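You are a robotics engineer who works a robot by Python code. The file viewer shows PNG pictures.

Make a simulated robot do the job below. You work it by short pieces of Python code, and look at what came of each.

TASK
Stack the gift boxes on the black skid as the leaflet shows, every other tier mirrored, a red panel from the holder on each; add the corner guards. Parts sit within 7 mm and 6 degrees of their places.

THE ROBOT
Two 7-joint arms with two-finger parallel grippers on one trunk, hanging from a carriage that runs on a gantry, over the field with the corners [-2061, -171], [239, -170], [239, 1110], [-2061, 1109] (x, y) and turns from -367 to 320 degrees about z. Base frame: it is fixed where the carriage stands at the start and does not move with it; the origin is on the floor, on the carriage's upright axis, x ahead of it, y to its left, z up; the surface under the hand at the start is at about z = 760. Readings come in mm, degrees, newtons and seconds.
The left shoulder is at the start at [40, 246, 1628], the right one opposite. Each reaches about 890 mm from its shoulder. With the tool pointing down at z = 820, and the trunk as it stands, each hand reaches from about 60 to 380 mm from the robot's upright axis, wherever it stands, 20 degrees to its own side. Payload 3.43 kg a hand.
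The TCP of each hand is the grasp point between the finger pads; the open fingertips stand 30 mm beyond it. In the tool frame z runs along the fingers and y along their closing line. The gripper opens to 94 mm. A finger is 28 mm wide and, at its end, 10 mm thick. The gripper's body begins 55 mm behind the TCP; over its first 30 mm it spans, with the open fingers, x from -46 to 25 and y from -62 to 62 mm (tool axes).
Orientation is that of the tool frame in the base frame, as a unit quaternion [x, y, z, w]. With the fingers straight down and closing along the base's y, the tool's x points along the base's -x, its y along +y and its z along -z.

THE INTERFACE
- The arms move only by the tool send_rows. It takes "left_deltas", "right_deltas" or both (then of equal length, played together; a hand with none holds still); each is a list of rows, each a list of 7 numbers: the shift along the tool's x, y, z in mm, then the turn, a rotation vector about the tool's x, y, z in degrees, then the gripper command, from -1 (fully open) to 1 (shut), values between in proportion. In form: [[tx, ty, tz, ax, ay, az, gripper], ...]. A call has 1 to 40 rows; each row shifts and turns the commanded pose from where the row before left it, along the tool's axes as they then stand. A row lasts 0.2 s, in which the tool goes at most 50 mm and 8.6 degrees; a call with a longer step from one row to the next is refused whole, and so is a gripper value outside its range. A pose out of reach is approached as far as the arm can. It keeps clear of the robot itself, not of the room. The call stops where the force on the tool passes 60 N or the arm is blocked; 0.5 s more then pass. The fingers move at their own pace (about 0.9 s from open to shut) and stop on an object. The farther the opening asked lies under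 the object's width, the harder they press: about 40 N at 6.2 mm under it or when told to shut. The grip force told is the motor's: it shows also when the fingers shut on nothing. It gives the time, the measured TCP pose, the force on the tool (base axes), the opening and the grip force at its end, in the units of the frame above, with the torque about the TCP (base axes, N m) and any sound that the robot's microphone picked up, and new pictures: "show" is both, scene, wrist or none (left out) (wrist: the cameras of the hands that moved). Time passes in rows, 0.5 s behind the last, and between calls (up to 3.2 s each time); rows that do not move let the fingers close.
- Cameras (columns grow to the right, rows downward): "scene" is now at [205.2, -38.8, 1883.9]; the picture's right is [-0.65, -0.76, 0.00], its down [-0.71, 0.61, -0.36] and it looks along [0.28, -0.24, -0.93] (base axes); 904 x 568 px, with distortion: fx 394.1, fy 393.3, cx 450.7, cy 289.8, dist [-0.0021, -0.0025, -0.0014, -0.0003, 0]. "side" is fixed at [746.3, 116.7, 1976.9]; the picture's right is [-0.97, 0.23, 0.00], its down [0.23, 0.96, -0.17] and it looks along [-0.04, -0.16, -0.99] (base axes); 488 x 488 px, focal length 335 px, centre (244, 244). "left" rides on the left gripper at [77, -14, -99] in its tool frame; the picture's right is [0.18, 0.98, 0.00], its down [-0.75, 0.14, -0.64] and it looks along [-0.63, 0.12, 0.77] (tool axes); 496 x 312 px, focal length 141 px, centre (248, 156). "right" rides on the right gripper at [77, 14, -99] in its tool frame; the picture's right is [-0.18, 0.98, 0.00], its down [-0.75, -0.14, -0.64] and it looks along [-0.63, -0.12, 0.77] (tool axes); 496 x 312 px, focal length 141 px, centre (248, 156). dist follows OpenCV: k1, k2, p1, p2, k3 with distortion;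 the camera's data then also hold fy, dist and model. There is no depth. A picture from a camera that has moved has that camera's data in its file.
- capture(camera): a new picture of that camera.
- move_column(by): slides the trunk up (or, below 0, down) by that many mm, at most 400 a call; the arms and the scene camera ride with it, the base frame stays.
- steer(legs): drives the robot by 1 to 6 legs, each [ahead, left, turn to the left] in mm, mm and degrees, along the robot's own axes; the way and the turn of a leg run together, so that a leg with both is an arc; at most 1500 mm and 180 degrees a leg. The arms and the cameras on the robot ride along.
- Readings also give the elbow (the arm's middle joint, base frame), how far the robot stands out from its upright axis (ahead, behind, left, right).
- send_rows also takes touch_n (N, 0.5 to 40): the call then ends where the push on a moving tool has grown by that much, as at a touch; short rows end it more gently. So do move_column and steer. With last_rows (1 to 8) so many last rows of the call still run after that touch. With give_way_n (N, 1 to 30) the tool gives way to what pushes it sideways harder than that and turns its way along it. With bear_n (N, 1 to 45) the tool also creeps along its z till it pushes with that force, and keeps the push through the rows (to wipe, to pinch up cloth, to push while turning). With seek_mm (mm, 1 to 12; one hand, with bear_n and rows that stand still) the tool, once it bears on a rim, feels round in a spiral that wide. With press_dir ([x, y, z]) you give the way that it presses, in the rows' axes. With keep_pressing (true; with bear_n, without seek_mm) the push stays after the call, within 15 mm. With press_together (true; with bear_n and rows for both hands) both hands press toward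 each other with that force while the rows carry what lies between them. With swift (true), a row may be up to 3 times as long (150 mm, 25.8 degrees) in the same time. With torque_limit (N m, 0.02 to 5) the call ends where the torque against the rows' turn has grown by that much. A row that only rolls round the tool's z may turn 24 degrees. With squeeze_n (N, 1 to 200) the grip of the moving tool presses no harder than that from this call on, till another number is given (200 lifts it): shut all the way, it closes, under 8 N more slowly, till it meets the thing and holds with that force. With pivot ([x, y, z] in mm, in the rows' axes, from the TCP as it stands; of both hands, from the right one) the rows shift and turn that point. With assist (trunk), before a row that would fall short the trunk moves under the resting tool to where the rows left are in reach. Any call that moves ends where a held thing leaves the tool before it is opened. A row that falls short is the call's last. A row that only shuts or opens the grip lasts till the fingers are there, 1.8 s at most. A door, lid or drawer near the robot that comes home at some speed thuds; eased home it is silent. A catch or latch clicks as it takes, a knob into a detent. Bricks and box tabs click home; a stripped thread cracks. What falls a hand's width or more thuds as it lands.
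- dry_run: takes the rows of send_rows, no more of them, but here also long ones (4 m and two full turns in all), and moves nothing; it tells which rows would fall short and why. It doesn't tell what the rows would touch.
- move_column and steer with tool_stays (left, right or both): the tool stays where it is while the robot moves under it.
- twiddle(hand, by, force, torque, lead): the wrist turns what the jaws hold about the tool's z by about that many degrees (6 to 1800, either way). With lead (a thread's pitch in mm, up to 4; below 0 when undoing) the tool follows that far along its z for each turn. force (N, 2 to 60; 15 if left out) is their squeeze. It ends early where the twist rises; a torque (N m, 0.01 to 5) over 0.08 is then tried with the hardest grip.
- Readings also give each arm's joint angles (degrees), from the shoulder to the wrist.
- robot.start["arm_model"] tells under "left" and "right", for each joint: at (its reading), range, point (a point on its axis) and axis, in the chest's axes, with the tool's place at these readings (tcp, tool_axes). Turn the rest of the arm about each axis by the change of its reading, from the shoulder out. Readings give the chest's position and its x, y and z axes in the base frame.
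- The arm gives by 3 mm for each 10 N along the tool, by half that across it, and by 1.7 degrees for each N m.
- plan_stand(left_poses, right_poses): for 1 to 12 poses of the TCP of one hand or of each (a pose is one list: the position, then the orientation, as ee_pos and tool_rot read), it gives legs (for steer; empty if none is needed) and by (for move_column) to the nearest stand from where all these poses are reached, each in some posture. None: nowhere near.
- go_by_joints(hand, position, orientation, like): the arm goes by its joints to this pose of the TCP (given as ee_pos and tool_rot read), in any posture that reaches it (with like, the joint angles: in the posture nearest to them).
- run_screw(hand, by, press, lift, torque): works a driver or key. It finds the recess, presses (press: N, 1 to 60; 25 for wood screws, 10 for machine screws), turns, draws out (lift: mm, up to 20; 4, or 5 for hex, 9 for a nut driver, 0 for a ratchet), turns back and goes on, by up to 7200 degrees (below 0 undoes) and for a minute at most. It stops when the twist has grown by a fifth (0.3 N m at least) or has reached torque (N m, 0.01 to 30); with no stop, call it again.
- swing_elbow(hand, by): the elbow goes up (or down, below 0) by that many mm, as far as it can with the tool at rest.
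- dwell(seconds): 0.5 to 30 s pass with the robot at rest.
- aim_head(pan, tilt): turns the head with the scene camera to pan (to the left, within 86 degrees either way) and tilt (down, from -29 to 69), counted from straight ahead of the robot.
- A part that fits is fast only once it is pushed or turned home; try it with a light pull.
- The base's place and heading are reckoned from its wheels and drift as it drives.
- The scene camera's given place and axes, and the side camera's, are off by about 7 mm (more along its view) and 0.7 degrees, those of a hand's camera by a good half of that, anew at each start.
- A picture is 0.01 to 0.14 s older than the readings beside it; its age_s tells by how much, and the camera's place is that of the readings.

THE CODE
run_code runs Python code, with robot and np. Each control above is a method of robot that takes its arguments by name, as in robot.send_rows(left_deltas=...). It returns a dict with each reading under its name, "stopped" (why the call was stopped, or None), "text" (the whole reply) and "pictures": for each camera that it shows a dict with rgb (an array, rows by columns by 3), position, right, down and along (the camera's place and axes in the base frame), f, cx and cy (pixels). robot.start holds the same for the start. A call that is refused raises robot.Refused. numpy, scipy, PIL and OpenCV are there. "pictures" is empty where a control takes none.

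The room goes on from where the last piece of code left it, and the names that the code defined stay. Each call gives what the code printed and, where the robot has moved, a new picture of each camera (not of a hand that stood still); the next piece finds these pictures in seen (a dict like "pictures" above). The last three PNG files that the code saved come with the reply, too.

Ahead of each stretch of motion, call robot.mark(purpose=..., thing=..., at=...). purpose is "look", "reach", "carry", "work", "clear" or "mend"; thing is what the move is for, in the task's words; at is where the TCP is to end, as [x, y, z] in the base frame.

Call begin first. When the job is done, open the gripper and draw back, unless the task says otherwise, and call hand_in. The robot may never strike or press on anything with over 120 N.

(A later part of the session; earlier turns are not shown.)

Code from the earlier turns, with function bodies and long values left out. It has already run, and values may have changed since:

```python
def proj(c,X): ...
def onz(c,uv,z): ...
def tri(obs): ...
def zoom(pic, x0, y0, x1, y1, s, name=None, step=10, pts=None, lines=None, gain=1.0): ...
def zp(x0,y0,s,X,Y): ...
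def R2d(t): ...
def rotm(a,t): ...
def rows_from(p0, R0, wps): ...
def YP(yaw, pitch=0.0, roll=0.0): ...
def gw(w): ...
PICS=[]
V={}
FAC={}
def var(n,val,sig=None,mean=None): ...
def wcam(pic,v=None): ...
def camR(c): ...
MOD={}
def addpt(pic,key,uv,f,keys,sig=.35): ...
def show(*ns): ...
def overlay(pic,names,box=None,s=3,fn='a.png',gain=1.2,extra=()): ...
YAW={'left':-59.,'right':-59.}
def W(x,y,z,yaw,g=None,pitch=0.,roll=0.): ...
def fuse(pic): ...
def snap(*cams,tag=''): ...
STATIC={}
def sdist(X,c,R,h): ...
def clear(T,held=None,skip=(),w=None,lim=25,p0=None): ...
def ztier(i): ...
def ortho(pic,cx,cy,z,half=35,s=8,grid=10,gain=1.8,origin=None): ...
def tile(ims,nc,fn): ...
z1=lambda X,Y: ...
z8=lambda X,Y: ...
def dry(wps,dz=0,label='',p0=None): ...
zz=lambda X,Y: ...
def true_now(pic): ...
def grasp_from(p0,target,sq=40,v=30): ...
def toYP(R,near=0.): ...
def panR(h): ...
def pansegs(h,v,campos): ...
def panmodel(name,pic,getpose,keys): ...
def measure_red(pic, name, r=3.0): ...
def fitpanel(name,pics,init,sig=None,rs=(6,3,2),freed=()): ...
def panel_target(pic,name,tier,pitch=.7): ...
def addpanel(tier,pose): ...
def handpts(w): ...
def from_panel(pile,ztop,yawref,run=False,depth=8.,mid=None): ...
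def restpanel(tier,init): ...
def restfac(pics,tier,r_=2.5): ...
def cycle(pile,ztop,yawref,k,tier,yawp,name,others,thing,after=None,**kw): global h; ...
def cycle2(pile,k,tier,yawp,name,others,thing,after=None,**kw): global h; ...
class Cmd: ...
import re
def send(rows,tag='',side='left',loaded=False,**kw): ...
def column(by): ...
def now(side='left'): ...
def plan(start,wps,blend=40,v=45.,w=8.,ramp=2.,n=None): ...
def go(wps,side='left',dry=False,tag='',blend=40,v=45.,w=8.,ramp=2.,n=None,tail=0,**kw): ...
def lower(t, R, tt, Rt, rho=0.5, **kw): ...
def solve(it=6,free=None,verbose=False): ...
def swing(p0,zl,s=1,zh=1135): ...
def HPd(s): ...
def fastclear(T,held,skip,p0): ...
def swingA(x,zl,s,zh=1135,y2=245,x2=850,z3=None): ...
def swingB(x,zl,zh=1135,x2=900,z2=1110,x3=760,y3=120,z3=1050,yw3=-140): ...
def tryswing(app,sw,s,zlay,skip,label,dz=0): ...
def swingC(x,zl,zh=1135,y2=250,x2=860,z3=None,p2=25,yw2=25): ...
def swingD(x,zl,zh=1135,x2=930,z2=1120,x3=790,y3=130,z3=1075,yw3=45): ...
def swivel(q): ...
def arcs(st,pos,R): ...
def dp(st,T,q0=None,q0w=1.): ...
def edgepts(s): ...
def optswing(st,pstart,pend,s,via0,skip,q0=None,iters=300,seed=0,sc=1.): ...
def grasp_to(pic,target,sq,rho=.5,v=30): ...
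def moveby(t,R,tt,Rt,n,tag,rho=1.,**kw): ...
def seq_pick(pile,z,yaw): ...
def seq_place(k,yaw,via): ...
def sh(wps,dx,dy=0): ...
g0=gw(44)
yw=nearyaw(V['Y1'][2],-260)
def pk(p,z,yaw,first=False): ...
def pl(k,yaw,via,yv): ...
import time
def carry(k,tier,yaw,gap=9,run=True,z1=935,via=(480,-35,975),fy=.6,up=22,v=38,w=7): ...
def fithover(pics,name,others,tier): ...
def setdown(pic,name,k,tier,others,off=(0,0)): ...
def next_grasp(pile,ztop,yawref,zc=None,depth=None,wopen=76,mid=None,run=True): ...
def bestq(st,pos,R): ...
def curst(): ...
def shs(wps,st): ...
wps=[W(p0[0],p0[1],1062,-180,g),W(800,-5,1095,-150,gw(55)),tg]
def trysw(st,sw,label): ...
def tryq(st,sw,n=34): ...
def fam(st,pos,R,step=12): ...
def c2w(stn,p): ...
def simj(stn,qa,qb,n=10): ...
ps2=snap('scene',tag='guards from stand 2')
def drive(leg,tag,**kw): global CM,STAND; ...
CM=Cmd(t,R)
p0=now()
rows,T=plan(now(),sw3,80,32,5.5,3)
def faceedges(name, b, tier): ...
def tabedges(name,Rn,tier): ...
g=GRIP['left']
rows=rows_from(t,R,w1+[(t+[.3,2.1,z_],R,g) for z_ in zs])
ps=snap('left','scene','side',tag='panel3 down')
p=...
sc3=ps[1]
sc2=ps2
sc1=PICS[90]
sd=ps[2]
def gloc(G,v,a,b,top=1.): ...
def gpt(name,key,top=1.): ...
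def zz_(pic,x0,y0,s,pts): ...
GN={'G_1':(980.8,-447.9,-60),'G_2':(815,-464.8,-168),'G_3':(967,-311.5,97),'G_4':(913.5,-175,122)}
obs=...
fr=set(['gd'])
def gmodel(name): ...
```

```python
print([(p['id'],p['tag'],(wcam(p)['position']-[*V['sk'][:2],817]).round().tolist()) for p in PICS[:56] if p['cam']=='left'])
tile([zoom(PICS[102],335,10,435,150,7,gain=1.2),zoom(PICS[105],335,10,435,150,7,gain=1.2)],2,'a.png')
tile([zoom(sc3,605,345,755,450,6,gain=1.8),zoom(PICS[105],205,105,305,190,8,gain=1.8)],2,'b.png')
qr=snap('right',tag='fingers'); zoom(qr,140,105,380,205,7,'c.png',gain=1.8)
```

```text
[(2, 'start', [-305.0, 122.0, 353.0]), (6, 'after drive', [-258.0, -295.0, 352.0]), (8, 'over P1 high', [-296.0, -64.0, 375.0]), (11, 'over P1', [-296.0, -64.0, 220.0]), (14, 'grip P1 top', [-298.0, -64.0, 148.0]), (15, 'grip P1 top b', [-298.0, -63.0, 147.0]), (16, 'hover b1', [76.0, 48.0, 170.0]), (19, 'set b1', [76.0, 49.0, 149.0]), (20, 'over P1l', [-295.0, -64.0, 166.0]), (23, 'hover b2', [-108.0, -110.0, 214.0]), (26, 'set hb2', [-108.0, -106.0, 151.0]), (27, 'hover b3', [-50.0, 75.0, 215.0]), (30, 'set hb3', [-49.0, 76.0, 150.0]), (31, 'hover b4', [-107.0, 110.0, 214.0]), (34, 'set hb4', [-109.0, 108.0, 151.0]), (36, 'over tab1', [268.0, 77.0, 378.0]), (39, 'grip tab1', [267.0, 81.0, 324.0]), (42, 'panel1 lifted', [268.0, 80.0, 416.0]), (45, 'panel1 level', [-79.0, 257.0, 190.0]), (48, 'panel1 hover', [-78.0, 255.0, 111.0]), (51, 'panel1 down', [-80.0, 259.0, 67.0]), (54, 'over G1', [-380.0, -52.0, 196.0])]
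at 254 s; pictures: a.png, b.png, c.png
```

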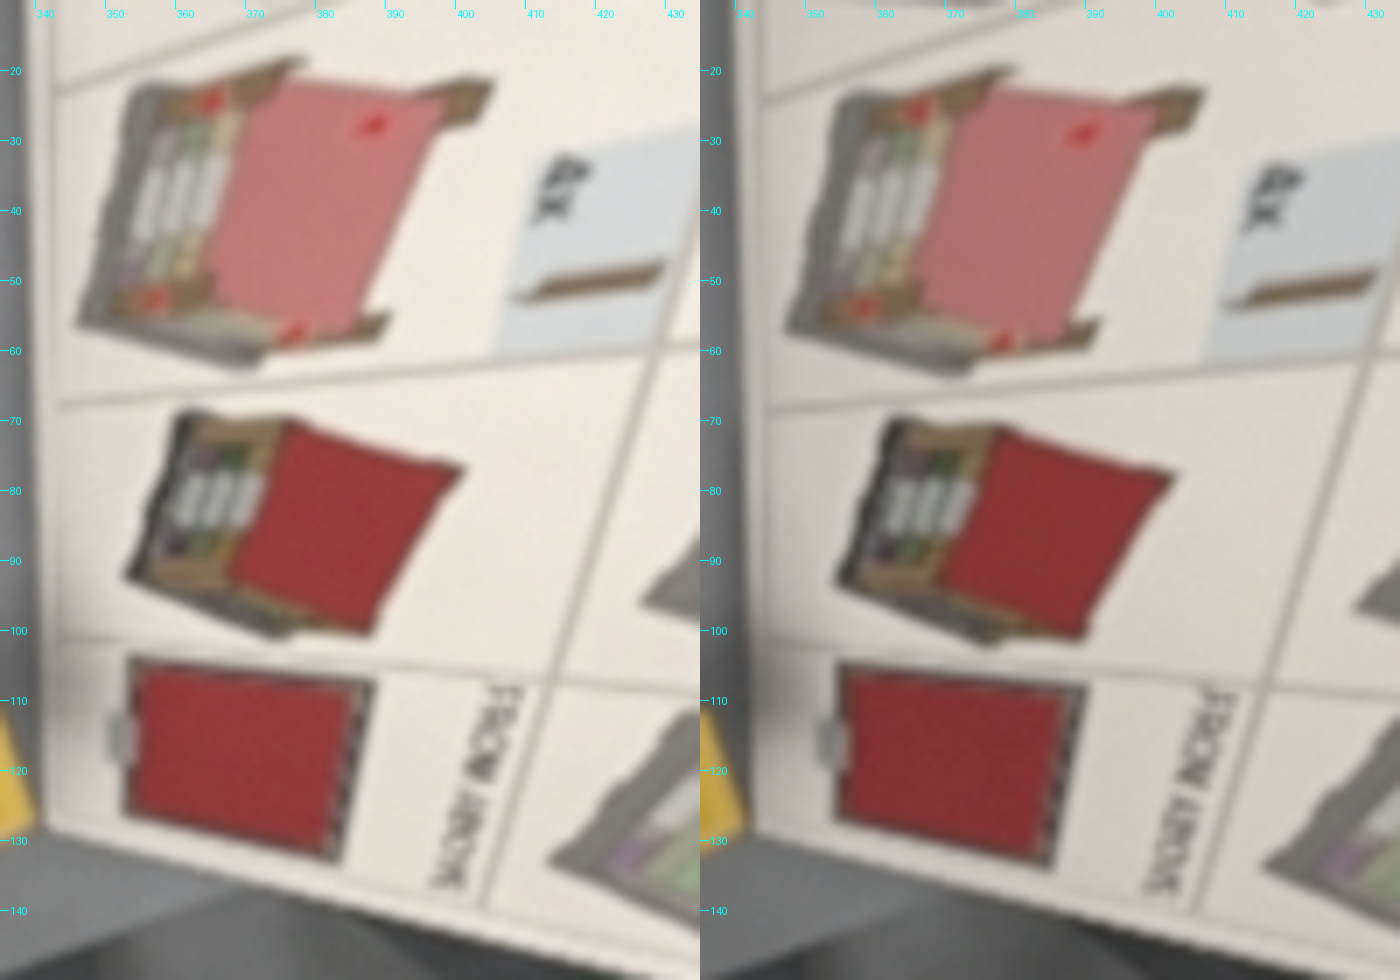

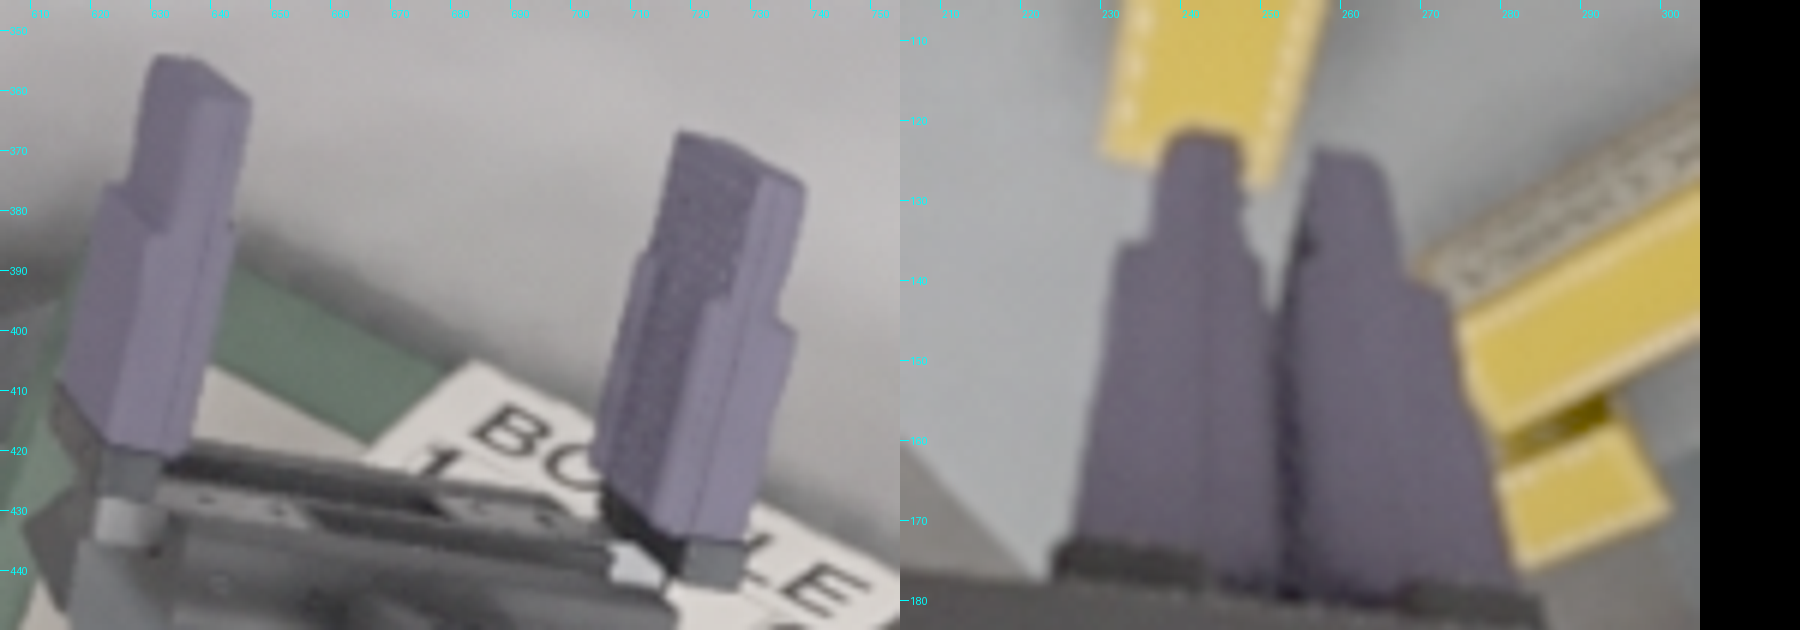

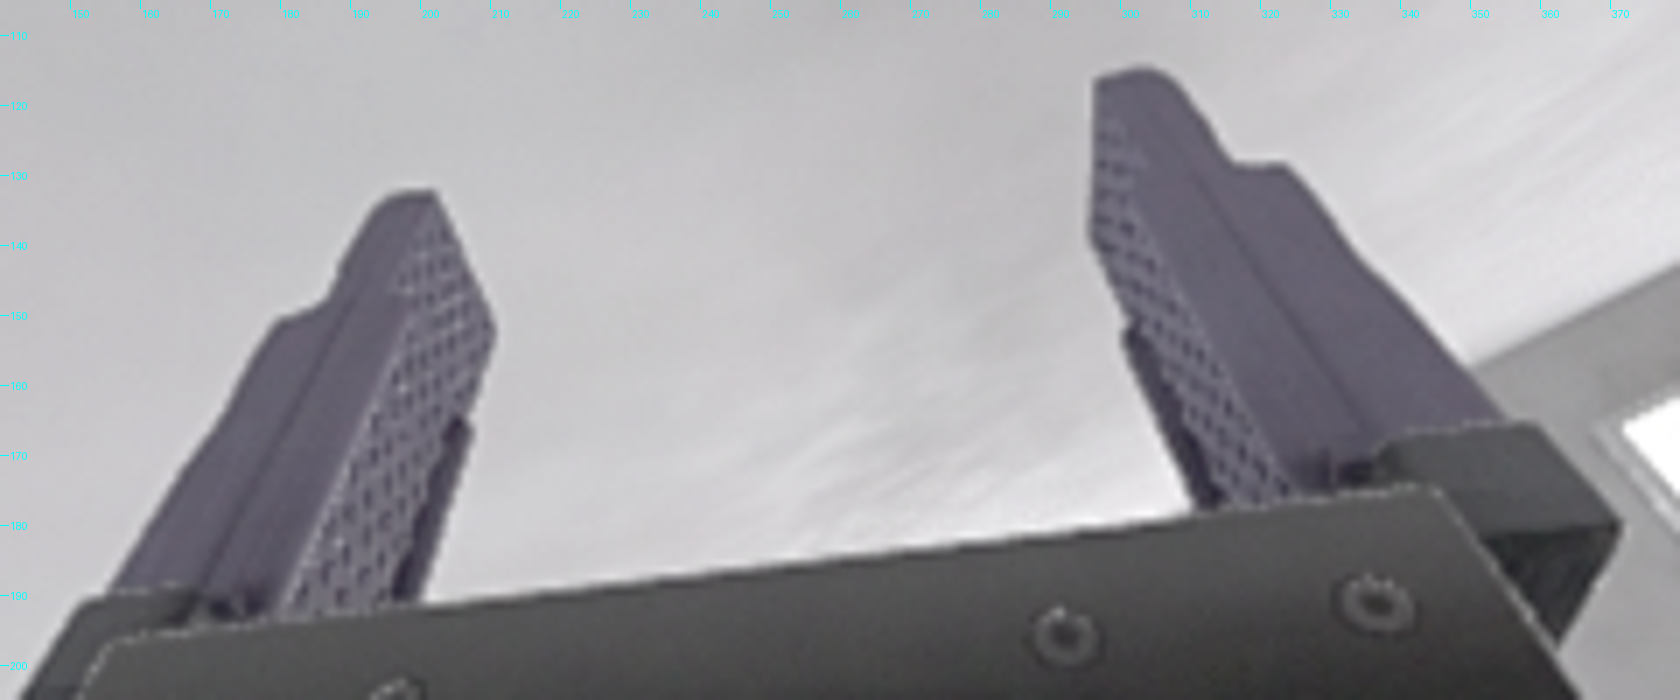

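```python
sx,sy=V['sk'][:2]; zd=V['zd'][0]
def seen_(pic,cx,cy):
    c=wcam(pic); X=np.array([sx+cx,sy+cy,zd]); d=(X-c['position'])@camR(c)[2]; uv=proj(c,X)[0]; return d>20 and 10<uv[0]<486 and 5<uv[1]<175,uv.round(),round(np.linalg.norm(X-c['position']))
for i in (16,19,23,26,27,30,31,34): print(i,[(s_,seen_(PICS[i],118*s_[0],118*s_[1])[1:]) for s_ in ((1,1),(1,-1),(-1,-1),(-1,1)) if seen_(PICS[i],118*s_[0],118*s_[1])[0]])
```

```text
16 [((1, -1), (array([255., 168.]), 241)), ((-1, -1), (array([102., 148.]), 306))]
19 [((-1, -1), (array([ 90., 158.]), 296))]
23 [((1, -1), (array([225., 170.]), 311)), ((-1, -1), (array([242.,  23.]), 215)), ((-1, 1), (array([420.,  67.]), 313))]
26 [((-1, -1), (array([235.,  19.]), 152)), ((-1, 1), (array([480.,  80.]), 270))]
27 [((1, 1), (array([254., 153.]), 276)), ((1, -1), (array([123., 134.]), 334))]
30 [((1, -1), (array([ 91., 158.]), 297))]
31 [((1, 1), (array([421.,  68.]), 311)), ((-1, -1), (array([225., 170.]), 313)), ((-1, 1), (array([240.,  25.]), 214))]
34 [((1, 1), (array([479.,  80.]), 272)), ((-1, 1), (array([238.,  18.]), 151))]
at 254 s; pictures: none, as the robot has not moved
```

```python
ims=[ortho(PICS[i],sx+s_[0]*112,sy+s_[1]*112,zd,half=35,s=8,gain=2.4) for i,s_ in ((23,(-1,-1)),(26,(-1,-1)),(31,(-1,1)),(34,(-1,1)),(31,(1,1)),(16,(-1,-1)))]
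tile(ims,3,'a.png')
tile([zoom(PICS[23],205,0,285,60,10,gain=2.6),zoom(PICS[31],205,0,285,60,10,gain=2.6),zoom(PICS[92],90,20,170,80,10,gain=2.6),zoom(PICS[95],40,120,120,180,10,gain=2.6)],2,'b.png')
tile([zoom(sc3,320,380,380,430,12,gain=2.4),zoom(sc3,260,480,320,530,12,gain=2.4),zoom(PICS[102],100,40,160,90,12,gain=2.4),zoom(PICS[89],100,150,160,200,12,gain=2.4)],2,'c.png')
```

```text
at 254 s; pictures: a.png, b.png, c.png
```

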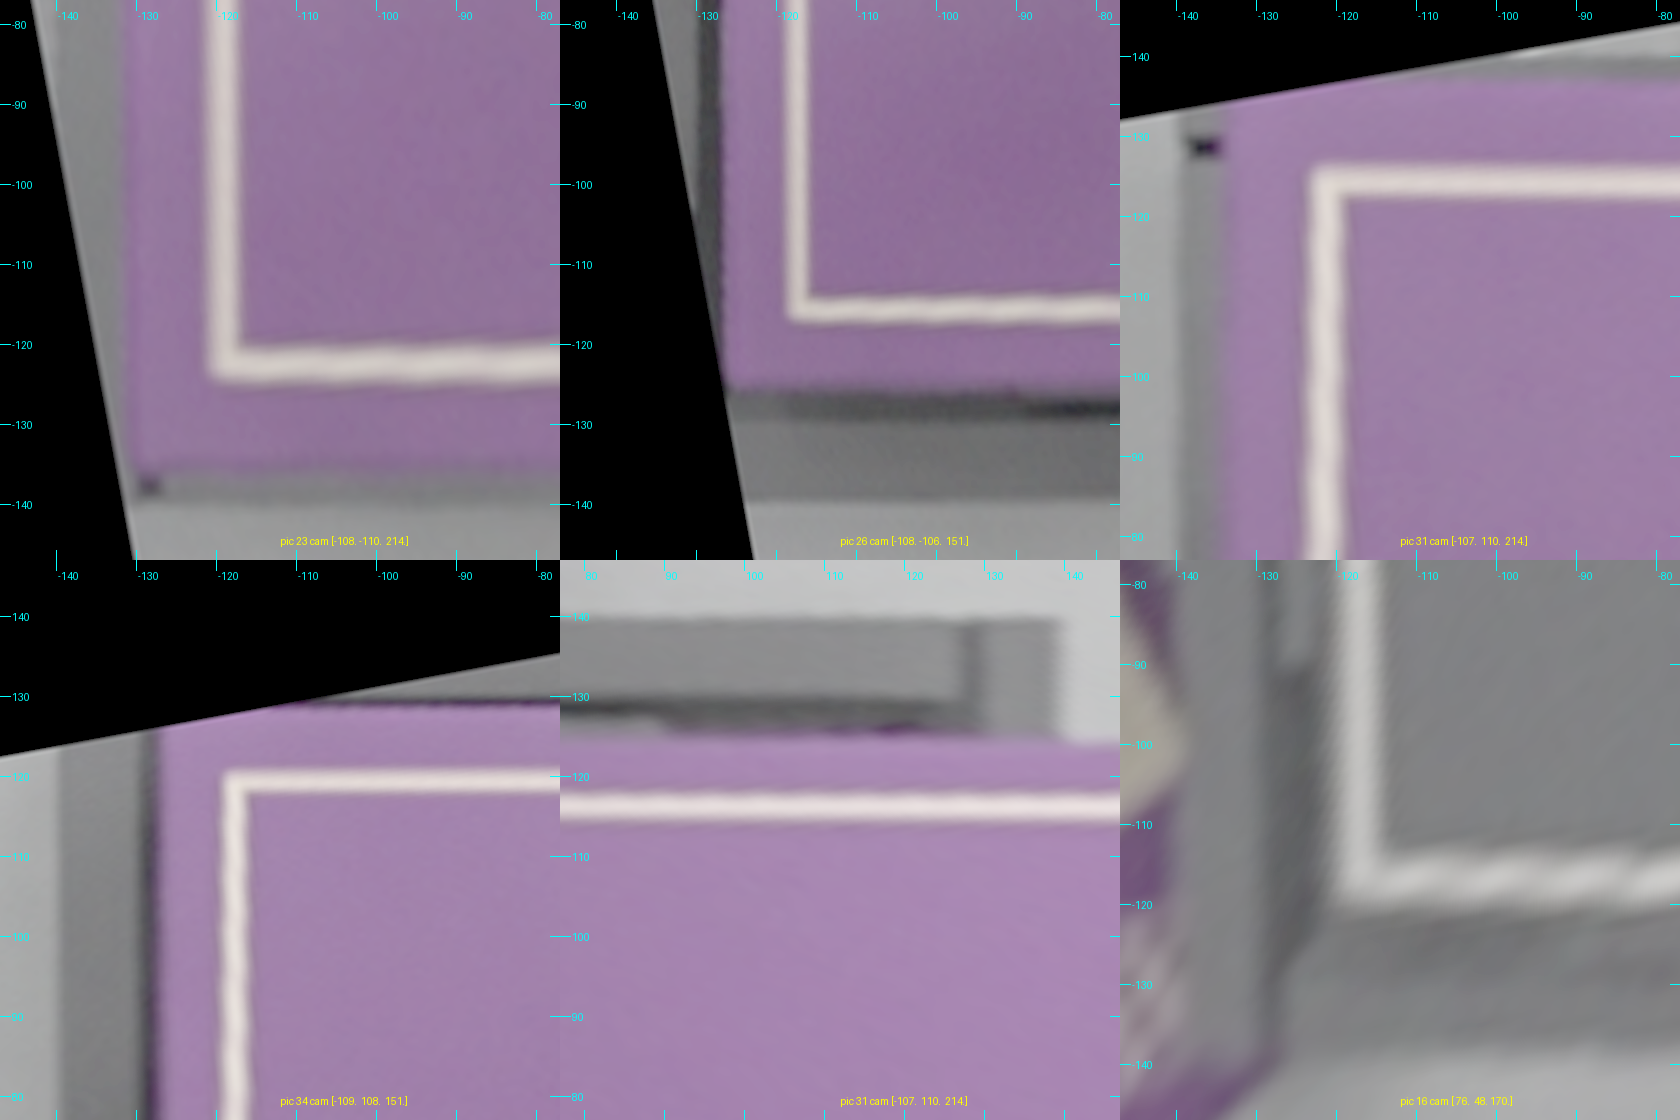

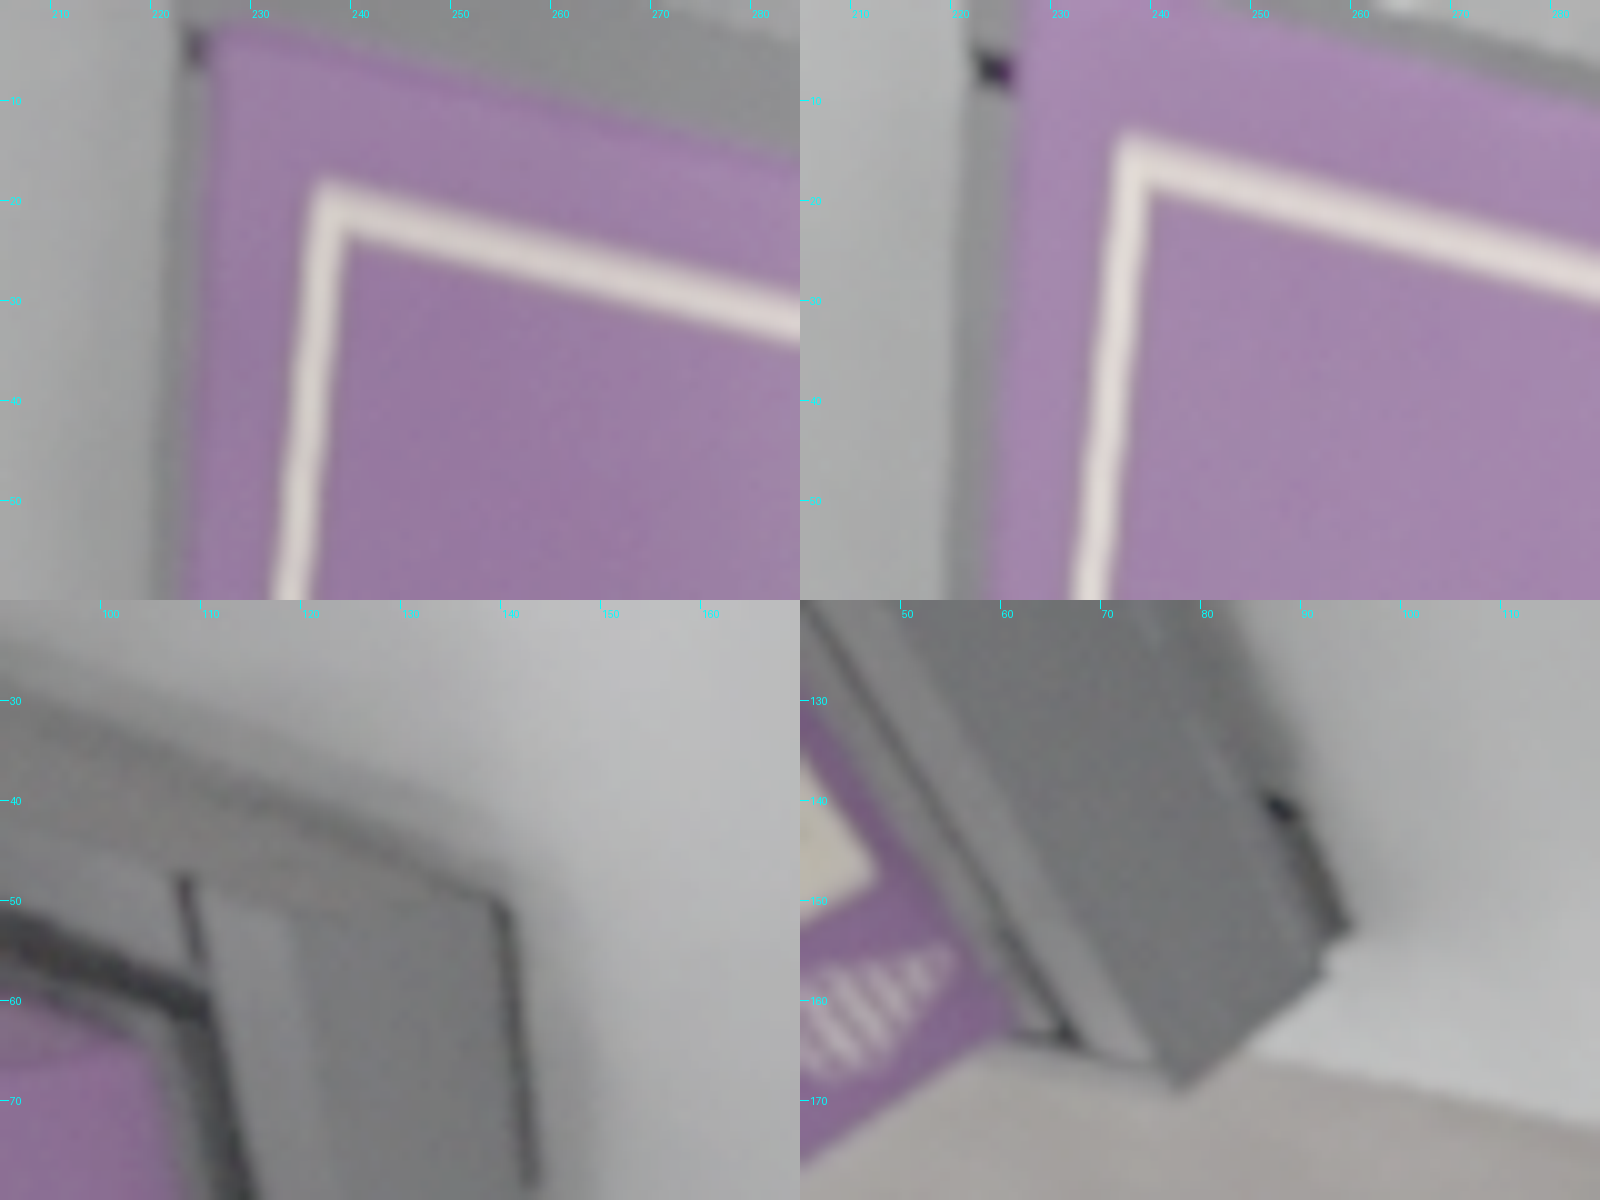

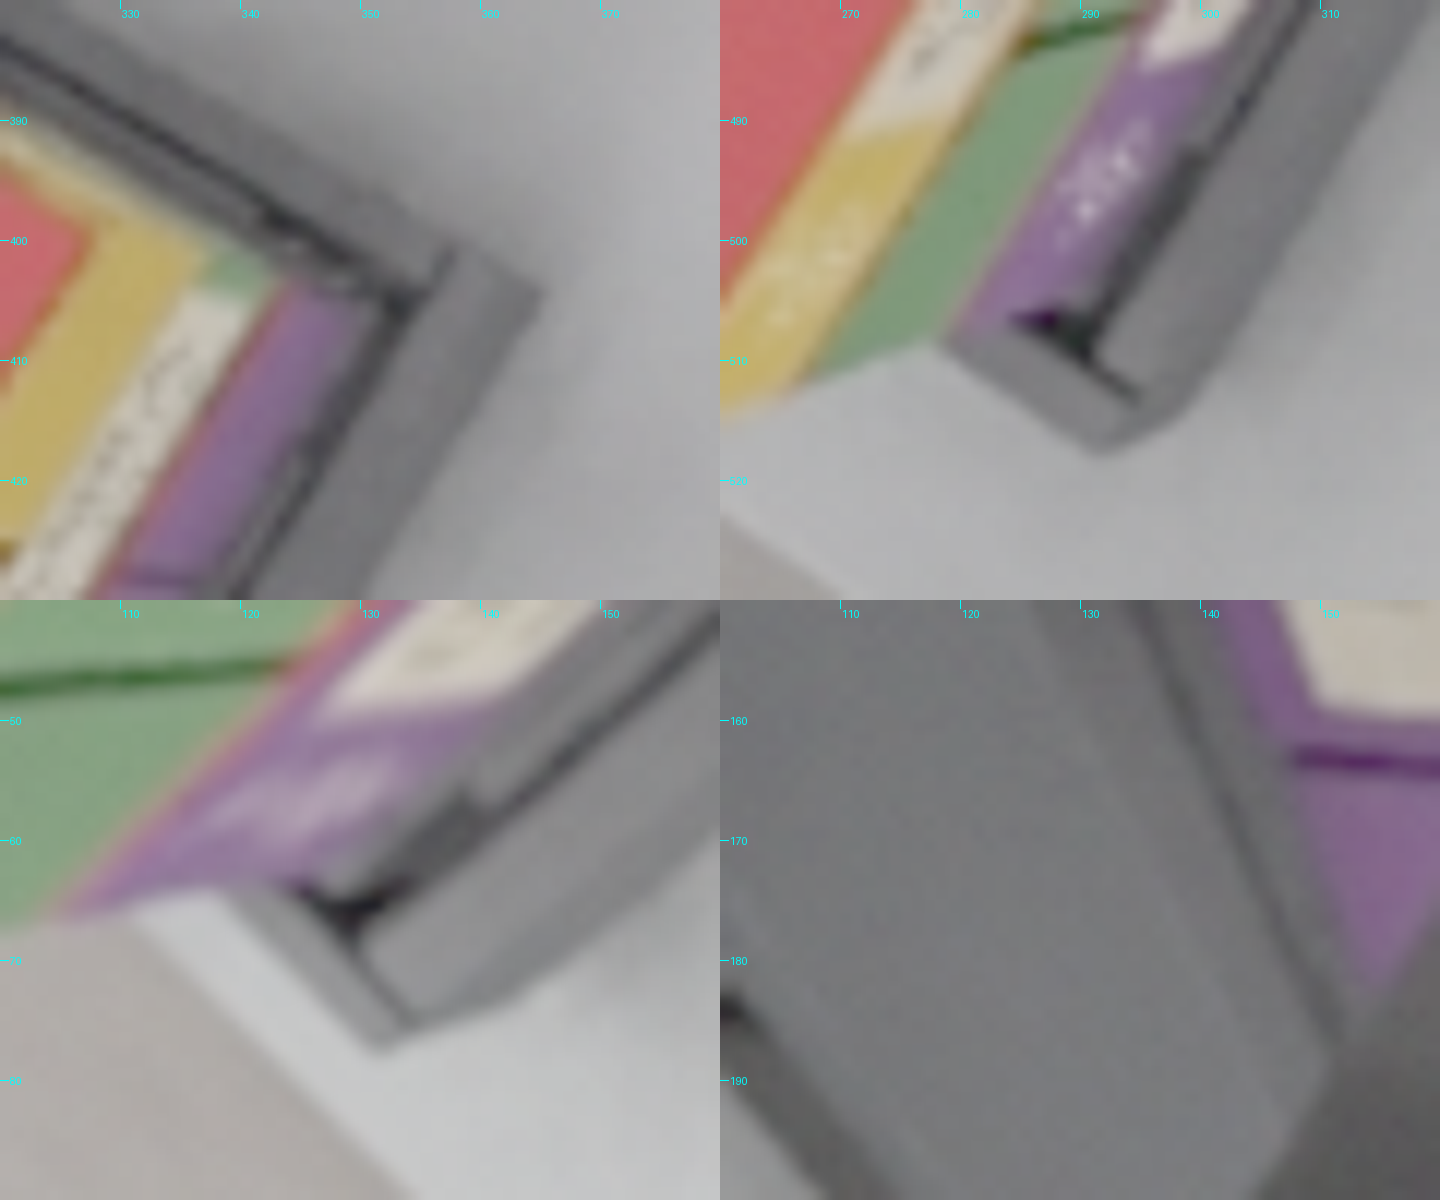

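```python
GL,GT,GH=V['gd']; OV=16.; ZG=V['zt'][0]+GH+30-OV; OUT=126.1
CORN={'pp':(1,1,180),'pm':(1,-1,90),'mm':(-1,-1,0),'mp':(-1,1,-90)}
def gtcp(G,leg):
    p=np.array(G[:2])+R2d(G[2])@([GL/2,GT/2] if leg=='A' else [GT/2,GL/2]); return p,(G[2]+90 if leg=='A' else G[2])
def cpose(cn,off=0.):
    a,b,ph=CORN[cn]; return np.r_[V['sk'][:2]+R2d(V['sk'][2])@[a*(OUT+off),b*(OUT+off)],ph+V['sk'][2]]
def mg(st,p,yaw,zs):
    return min(bestq(st,(*p,z),YP(yaw))[0] for z in zs)
t0=time.time()
sts=[(238,-85,-70,1527),(238,-85,-85,1527),(238,-168,-70,1527),(238,-168,-85,1527),(238,-168,-100,1527),(238,-168,-85,1570),(238,-168,-100,1570),(238,-168,-115,1570),(238,-168,-115,1610),(238,-168,-100,1610)]
print(' '*26,*['%4s'%(g_[2]+l) for g_ in GN for l in 'AB'],*['%4s'%(c_+l) for c_ in CORN for l in 'AB'])
for st_ in sts:
    print('%26s'%str(st_),*['%4d'%mg(st_,*gtcp(V[g_],l),(ZG,ZG+75)) for g_ in GN for l in 'AB'],*['%4d'%mg(st_,*gtcp(cpose(c_),l),(1030,1075)) for c_ in CORN for l in 'AB'])
print(time.time()-t0,ZG)
```

```text
1A   1B   2A   2B   3A   3B   4A   4B  ppA  ppB  pmA  pmB  mmA  mmB  mpA  mpB
     (238, -85, -70, 1527)  -99  -99   24   26   28   28   29   28   20   19   28   25   15   12    0    1
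     (238, -85, -85, 1527)  -99   15   27   28   32   31   21   21   27   28   19   20    8    6   -5   -3
    (238, -168, -70, 1527)   15   24   27   25   30   28   24   23   27   28   22   24    7    4   -5    6
    (238, -168, -85, 1527)   26   31   24   25   21   22   21   22   20   26   18   19    3    1   10    0
   (238, -168, -100, 1527)   22   21   12   22   29   27   32   22   21   20   31   27    1   -3    8    6
    (238, -168, -85, 1570)   28   31   32   32   23   22   24   26   21   22   19   19   11    8   17   19
   (238, -168, -100, 1570)   32   39   17   21   27   26   21   33   24   27   20   26    5    2   17   17
   (238, -168, -115, 1570)   32   32   28   24   30   28   24   23   13   14   20   14   13    4   11    9
   (238, -168, -115, 1610)  -99  -99   25   22   33   36   28   31   18   19   32   36   19    3   12   16
   (238, -168, -100, 1610)  -99   13   22   47   31   29   35   24   28   27   21   19   16    6   17   22
0.9779622554779053 993.0530229845932
at 254 s; pictures: none, as the robot has not moved
```

```python
import itertools
t0=time.time(); TAB={}
for y0 in (-166,-130):
  for hd in (-70,-77,-85,-92,-100,-108,-116,-124):
    for z in (1560,1575,1590,1605,1620):
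        st_=(237,y0,hd,z)
        pk_={(g_,l):mg(st_,*gtcp(V[g_],l),(ZG,ZG+75)) for g_ in GN for l in 'AB'}; pl_={(c_,l):mg(st_,*gtcp(cpose(c_),l),(1030,1075)) for c_ in CORN for l in 'AB'}
        best_=max((min(max(min(pk_[g_,l],pl_[c_,l]) for l in 'AB') for g_,c_ in zip(GN,perm)),perm) for perm in itertools.permutations(CORN))
        TAB[st_]=(best_,pk_,pl_)
for st_,(b_,pk_,pl_) in sorted(TAB.items(),key=lambda kv:-kv[1][0][0])[:12]: print('%26s'%str(st_),*['%4d'%a for a in pk_.values()],'|',*['%4d'%a for a in pl_.values()],b_)
print(time.time()-t0)
for l in 'AB':
    print('mm',l); fam((237,-166,-85,1590),(*gtcp(cpose('mm'),l)[0],1060),YP(gtcp(cpose('mm'),l)[1]),15)
    print('mp',l); fam((237,-166,-85,1590),(*gtcp(cpose('mp'),l)[0],1060),YP(gtcp(cpose('mp'),l)[1]),15)
```

```text
(237, -166, -100, 1605)   14   19   21   37   30   28   29   23 |   26   25   21   18   15    5   17   20 (15, ('pp', 'pm', 'mp', 'mm'))
   (237, -166, -108, 1590)   26   27   19   19   28   26   24   26 |   20   21   17   33   14    0   15   17 (14, ('pp', 'pm', 'mp', 'mm'))
    (237, -166, -85, 1590)  -99   15   35   35   39   46   26   19 |   18   18   18   18   13   13   20   23 (13, ('pp', 'pm', 'mp', 'mm'))
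   (237, -166, -108, 1605)  -99   13   21   22   33   29   32   35 |   22   23   19   33   16    1   14   16 (13, ('pp', 'pm', 'mp', 'mm'))
    (237, -166, -92, 1590)   23   26   39   38   26   24   26   28 |   18   18   21   17   12   10   22   26 (12, ('pp', 'pm', 'mp', 'mm'))
   (237, -166, -116, 1590)   17   16   24   24   31   38   25   28 |   14   15   27   31   16    0   12   12 (12, ('pp', 'pm', 'mp', 'mm'))
   (237, -130, -100, 1590)  -99   14   45   44   27   25   20   34 |   33   33   20   19   12    9   20   24 (12, ('pp', 'pm', 'mp', 'mm'))
    (237, -166, -85, 1575)   23   27   33   33   51   29   22   24 |   20   22   17   18   11   10   18   20 (11, ('pp', 'pm', 'mp', 'mm'))
   (237, -166, -108, 1575)   34   34   18   19   24   32   25   18 |   16   18   21   28   11    0   14   10 (11, ('pp', 'pm', 'mp', 'mm'))
    (237, -130, -85, 1560)  -99   20   29   29   41   39   23   20 |   22   24   18   18   11    9   12   14 (11, ('pp', 'pm', 'mp', 'mm'))
   (237, -130, -116, 1575)   16   18   25   23   38   27   26   30 |   15   17   22   15   12   -3   11    9 (11, ('pp', 'pm', 'mp', 'mm'))
   (237, -166, -116, 1560)   34   32   27   29   32   25   20   23 |   11   12   13   13   11    0    8   10 (10, ('pp', 'pm', 'mp', 'mm'))
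9.222570657730103
mm A
   (-160, -9, 1527, (74, 70, -156, 129, -13, -44, -68))
   (-145, 15, 1514, (34, 81, -108, 129, -22, -45, -76))
   (-130, 16, 1492, (-35, 75, -33, 128, -32, -47, -84))
   (-115, 15, 1466, (-51, 63, -10, 128, -40, -49, -92))
   (-100, 12, 1436, (-54, 49, 2, 128, -49, -52, -100))
   (-78, 13, 1391, (-53, 29, 14, 127, -61, -57, -112))
   (-57, 12, 1353, (-49, 11, 24, 126, -72, -63, -124))
   (-38, 5, 1326, (-43, -4, 35, 125, -79, -69, -136))
   (-22, 2, 1312, (-37, -16, 45, 125, -82, -74, -148))
   (-7, -5, 1315, (-32, -28, 53, 126, -71, -78, -172))
   (8, -12, 1314, (-23, -35, 36, 126, 72, -78, 56))
   (80, -9, 1395, (53, -32, 125, 127, 60, -57, -4))
   (95, 0, 1425, (63, -23, 138, 127, 52, -53, -12))
   (110, -2, 1456, (71, -11, 149, 128, 43, -50, -20))
mp A
   (-117, -9, 1485, (-75, -23, 42, 121, -47, -38, 84))
   (-100, -11, 1436, (-62, -34, 60, 120, -59, -43, 76))
   (-20, -3, 1275, (10, -26, 121, 117, 87, -94, -120))
   (-5, 1, 1291, (28, -20, 146, 122, 28, -88, -84))
   (93, -12, 1417, (21, 61, -159, 120, 64, -45, 156))
   (111, 23, 1468, (-7, 73, -122, 121, 51, -39, 148))
   (128, 6, 1513, (-60, 72, -60, 122, 39, -35, 140))
mm B
   (-163, -5, 1514, (67, 70, -152, 130, -10, -47, -160))
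   (-142, 0, 1498, (-6, 79, -70, 130, -22, -49, -172))
   (-114, 0, 1460, (-55, 58, -8, 129, -37, -52, 172))
   (-94, 8, 1427, (-58, 40, 5, 129, -47, -56, 160))
   (-75, 9, 1397, (-57, 23, 14, 129, -55, -60, 148))
   (-58, 12, 1370, (-54, 7, 23, 128, -62, -64, 136))
   (-42, 16, 1352, (-50, -6, 31, 128, -65, -68, 124))
   (-27, 5, 1342, (-45, -18, 39, 128, -64, -72, 108))
   (-12, -8, 1348, (-41, -31, 45, 129, -48, -75, 80))
   (79, -10, 1403, (55, -33, 131, 129, 54, -59, -92))
   (99, 1, 1436, (67, -18, 146, 129, 45, -55, -104))
   (119, -11, 1468, (74, -1, 158, 130, 35, -52, -116))
mp B
   (-118, -10, 1489, (-76, -20, 43, 119, -48, -35, -4))
   (-100, -7, 1438, (-63, -30, 61, 118, -60, -40, -12))
   (-55, -11, 1315, (-20, -34, 115, 114, -91, -58, -28))
   (-25, -7, 1271, (2, -25, 114, 114, 91, -98, 152))
   (-10, 0, 1275, (17, -22, 133, 118, 54, -91, 172))
   (102, 0, 1445, (11, 68, -147, 118, 58, -39, 64))
   (120, 25, 1496, (-34, 76, -93, 119, 46, -34, 56))
at 254 s; pictures: none, as the robot has not moved
```

```python
c0=curst(); print(c0)
for z in (1527,1550,1570,1590,1610):
    st_=(c0[0],c0[1],c0[2],z); print('%26s'%str(z),*['%4d'%mg(st_,*gtcp(V[g_],l),(ZG,ZG+75)) for g_ in GN for l in 'AB'],*['%4d'%mg(st_,*gtcp(cpose(c_),l),(1030,1075)) for c_ in CORN for l in 'AB'])
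def ny(y,ref): return ref+(y-ref+180)%360-180
def s_pick(g_,l,ref):
    p,y=gtcp(V[g_],l); y=ny(y,ref); return [W(*p,1050,y),W(*p,ZG,y),W(*p,1072,y)]
def s_place(c_,l,ref):
    p,y=gtcp(cpose(c_),l); y=ny(y,ref); return [W(*p,1070,y),W(*p,1030,y),W(*p,1070,y)]
ret=[W(689,92,1007,-180,pitch=-79),W(740,100,1075,-175,pitch=-45),W(850,-40,1075,-160,pitch=-10)]
def dd(wps,label,dz=0):
    rows=rows_from(CM.t,CM.R,[(np.array(w_[:3])-[0,0,dz],YP(*w_[3:6]),1) for w_ in wps]); d=robot.dry_run(left_deltas=rows)['text']
    m=re.search(r'\(row (\d+): ([^;]*)',d); print(label,'OK' if 'every row' in d else (m.group(1),len(rows),m.group(2)[:60]) if m else d[:100]); return 'every row' in d
for dz in (0,30):
    a=s_pick('G_4','A',-150)+s_place('pp','A',-90); a2=s_pick('G_4','B',-240)+s_place('pp','B',-180); b=s_pick('G_3','A',-175)+s_place('pm','A',-180)
    dd(ret+a+b,'4A pp, 3A pm',dz); dd(ret+a2+b,'4B pp, 3A pm',dz)
    dd(ret+b+s_pick('G_2','A',-77)+[W(700,-380,1072,-170)]+s_place('mm','A',-270),'2A mm -270',dz)
    dd(ret+b+s_pick('G_2','A',-77)+[W(700,-380,1072,0)]+s_place('mm','A',90),'2A mm 90',dz)
    dd(ret+b+s_pick('G_2','B',-167)+[W(700,-380,1072,-80)]+s_place('mm','B',0),'2B mm 0',dz)
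    dd(ret+s_pick('G_4','A',-150)+s_place('pm','A',-180)+s_pick('G_3','A',-175)+[W(720,-310,1072,-230)]+s_place('mm','A',-270),'4A pm 3A mm',dz)
```

```text
[ 238.2   -85.2   -70.08 1526.7 ]
                      1527  -99  -99   24   26   28   28   29   28   20   19   28   25   15   12    1    1
                      1550  -99  -99   27   27   29   30   33   32   18   18   26   30   19   16    5    5
                      1570  -99  -99   29   31   30   30   36   35   19   19   31   30   21   19    8    8
                      1590  -99  -99   32   31   34   33   39   38   16   19   35   32   25   23   11   12
                      1610  -99  -99   34   18   26   29   42   41   18   19   38   36   28   25   15   16
4A pp, 3A pm OK
4B pp, 3A pm OK
2A mm -270 OK
2A mm 90 ('13', 16, 'joint 5, 7 at its end (1 is at the shoulder)')
2B mm 0 ('14', 16, 'joint 5, 7 at its end (1 is at the shoulder)')
4A pm 3A mm OK
4A pp, 3A pm OK
4B pp, 3A pm OK
2A mm -270 OK
2A mm 90 ('13', 16, 'joint 5, 7 at its end (1 is at the shoulder)')
2B mm 0 ('14', 16, 'joint 5, 7 at its end (1 is at the shoulder)')
4A pm 3A mm OK
at 254 s; pictures: scene, side
```

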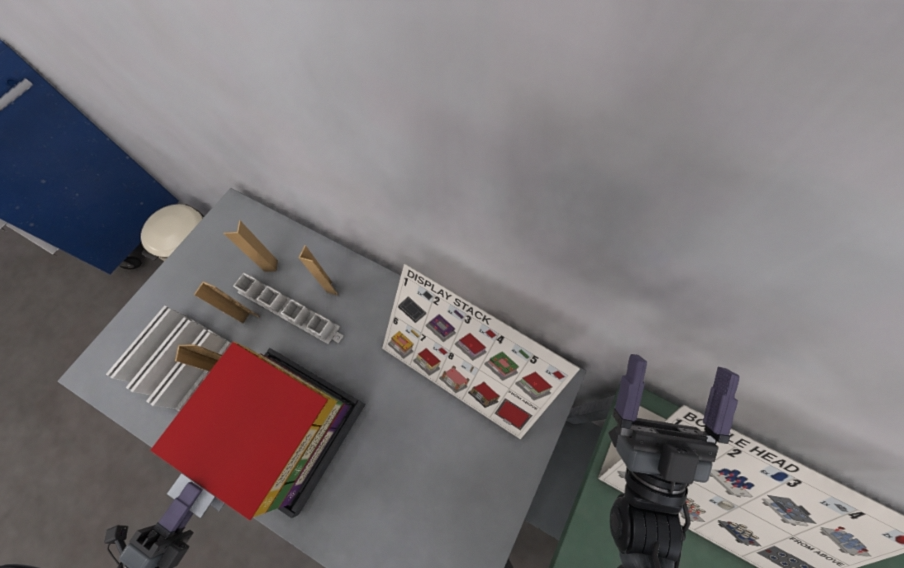

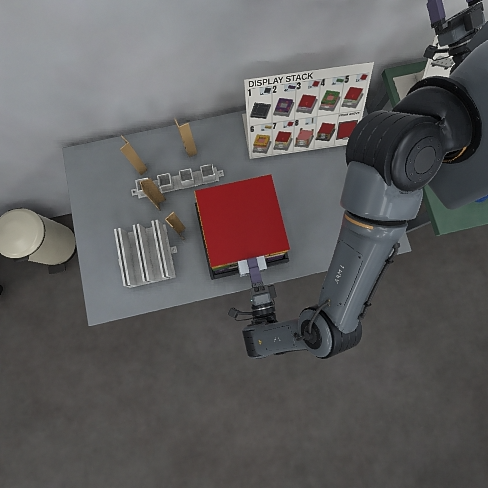

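```python
def gobs(name,G,top=None):
    top=V['zt'][0]+GH if top is None else top; Rz=rotm((0,0,1),np.radians(G[2])); c=np.array([G[0],G[1],top-GH/2])
    STATIC[name+'a']=(c+Rz@[GL/2,GT/2,0],Rz,np.array([GL/2,GT/2,GH/2])); STATIC[name+'b']=(c+Rz@[GT/2,GL/2,0],Rz,np.array([GT/2,GL/2,GH/2]))
for k in ('g1','g2','g3','g4'): STATIC.pop(k,None)
for g_ in GN: gobs(g_,V[g_])
STATIC['skid']=(np.array([*V['sk'][:2],788.]),np.eye(3),np.array([140,140,29.]))
for uv3,uv2,uvs in (((393,340),(445,327),(299,474)),((820,592),(770,608),(758,378))):
    print(tri([wcam(sc3),wcam(sc2)],[zp(165,205,5,*uv3),zp(175,150,5,*uv2)]))
STATIC['cups']=(np.array([855,-370,785.]),np.eye(3),np.array([145,30,27.]))
p,yw=gtcp(V['G_4'],'A'); yw=ny(yw,-150); g0=gw(44); g=gw(54); p0=now(); p0[6]=g0; print(p0,p,yw)
wps=[W(p0[0],92,1008,-180,g0,pitch=-79),W(745,100,1075,-175,g,pitch=-48),W(865,-50,1080,-160,g,pitch=-10),W(*p,1065,yw,g),W(*p,ZG,yw,g)]
rows,T=plan(p0,wps,[25,70,70,30],ramp=2.5); res=clear(T,p0=p0); rows=[[0]*6+[g0]]+rows
print(len(rows),robot.dry_run(left_deltas=rows)['text']); print(T[-7:].round(1))
```

```text
Traceback (most recent call last):
  File "code135", line 8, in <module>
    print(tri([wcam(sc3),wcam(sc2)],[zp(165,205,5,*uv3),zp(175,150,5,*uv2)]))
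          ~~~^^^^^^^^^^^^^^^^^^^^^^^^^^^^^^^^^^^^^^^^^^^^^^^^^^^^^^^^^^^^^^^
TypeError: tri() takes 1 positional argument but 2 were given
at 254 s; pictures: none, as the robot has not moved
```

```python
for uv3,uv2 in (((393,340),(445,327)),((752,540),(731,571))):
    print(tri([(wcam(sc3),zp(165,205,5,*uv3)),(wcam(sc2),zp(175,150,5,*uv2))]+([(wcam(sd),zp(105,110,7,212,490))] if uv3[0]==393 else [])))
print(onz(wcam(sd),zp(105,110,7,212,490),805),onz(wcam(sc3),zp(165,205,5,393,340),805))
STATIC['cups']=(np.array([855,-370,785.]),np.eye(3),np.array([145,30,27.]))
p,yw=gtcp(V['G_4'],'A'); yw=ny(yw,-150); g0=gw(44); g=gw(54); p0=now(); p0[6]=g0; print(p0,p,yw)
wps=[W(p0[0],92,1008,-180,g0,pitch=-79),W(745,100,1075,-175,g,pitch=-48),W(865,-50,1080,-160,g,pitch=-10),W(*p,1065,yw,g),W(*p,ZG,yw,g)]
rows,T=plan(p0,wps,[25,70,70,30],ramp=2.5); res=clear(T,p0=p0); rows=[[0]*6+[g0]]+rows
print(len(rows),robot.dry_run(left_deltas=rows)['text']); print(T[-7:].round(1))
```

```text
(array([1021.5 , -393.05,  813.95]), [array([-0.03, -0.32]), array([-0.01, -0.06]), array([0.21, 0.21])])
(array([ 789.52, -393.67,  797.6 ]), [array([-0.15,  0.17]), array([ 0.17, -0.13])])
[[1024.28 -398.    805.  ]] [[1027.21 -393.39  805.  ]]
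[ 689.84   32.57  998.12 -179.95  -91.85    0.      0.06] [ 905.93 -161.61] -149.47763191423053
   clearance: [(4.6, 'hand', 'B3_1', (689, 34, 998)), (9.7, 'hand', 'G_4b', (905, -161, 1008)), (9.8, 'hand', 'G_4a', (905, -161, 1008)), (13.6, 'hand', 'stab3', (689, 45, 1000)), (17.2, 'hand', 'sheet3', (689, 34, 998)), (22.8, 'hand', 'stab2', (689, 34, 998))]
18 every row is in reach
[[ 843.5  -25.5 1078.5 -162.5  -16.9    0.    -0.1]
 [ 866.2  -63.  1076.9 -158.8  -10.2    0.    -0.1]
 [ 884.6 -103.4 1072.8 -155.    -5.2    0.    -0.1]
 [ 899.7 -144.6 1065.8 -151.1   -1.5    0.    -0.1]
 [ 905.9 -161.6 1028.7 -149.5    0.     0.    -0.1]
 [ 905.9 -161.6 1002.  -149.5    0.     0.    -0.1]
 [ 905.9 -161.6  993.1 -149.5    0.     0.    -0.1]]
at 254 s; pictures: scene, side
```

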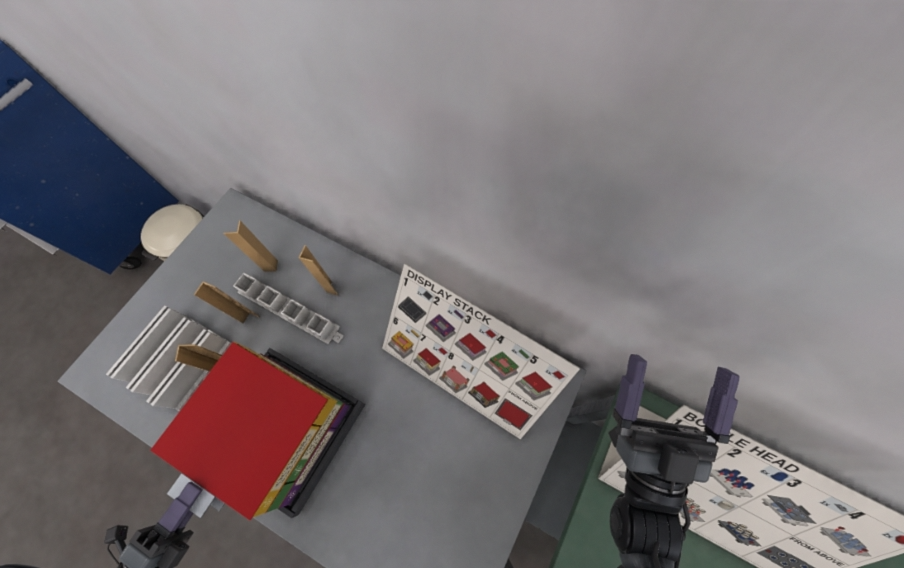

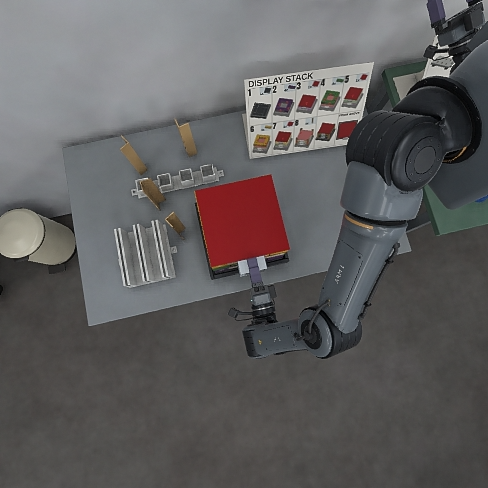

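```python
STATIC['cups']=(np.array([890,-375,787.]),np.eye(3),np.array([150,28,29.]))
wps=[W(p0[0],92,1008,-180,g0,pitch=-79),W(745,100,1075,-175,g,pitch=-48),W(865,-50,1080,-160,g,pitch=-10),W(*p,1062,yw,g),W(*p,1038,yw,g)]
rows,T=plan(p0,wps,[25,70,70,20],v=42,w=7.5,ramp=2.5); res=clear(T,p0=p0); rows=[[0]*6+[g0]]+rows
d=robot.dry_run(left_deltas=rows)['text']; print(len(rows),d)
if 'every row' in d:
    robot.mark(purpose='reach',thing='corner guard',at=[float(p[0]),float(p[1]),float(ZG)])
    YAW['left']=yw; r=send(rows,'release panel 3, to g4')
    ps=snap('left','scene','side',tag='over g4')
    restfac(ps[1:],3,2.5); solve(it=3,free={'R3','n%d'%ps[1]['id']}); show('R3')
    overlay(ps[0],['G_4','G_3'],(170,20,350,200),5,'a.png')
```

```text
clearance: [(4.5, 'hand', 'B3_1', (689, 34, 998)), (13.8, 'hand', 'stab3', (689, 44, 1000)), (17.2, 'hand', 'sheet3', (689, 34, 998)), (22.8, 'hand', 'stab2', (689, 34, 998))]
18 every row is in reach
t 259.8 stop: None | pos [ 903.1 -162.9 1035.3] ypr [-149.37   -0.06    0.22] w 53.1 gf 0.0 F [0.8, 0.1, 0.7] T [-0.03, 0.01, 0.01] 
   q [-17.0, 68.5, 0.9, 83.7, -70.6, -18.7, -2.2] chest [238.3, -85.2, 1526.9]
   reading - command [-1.62 -0.54 -2.7   0.06 -0.22  0.08]
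R3 [ 688.66 -117.82   -0.3 ] +- [0.5  0.33 0.11]
at 260 s; pictures: scene, left, side, a.png
```

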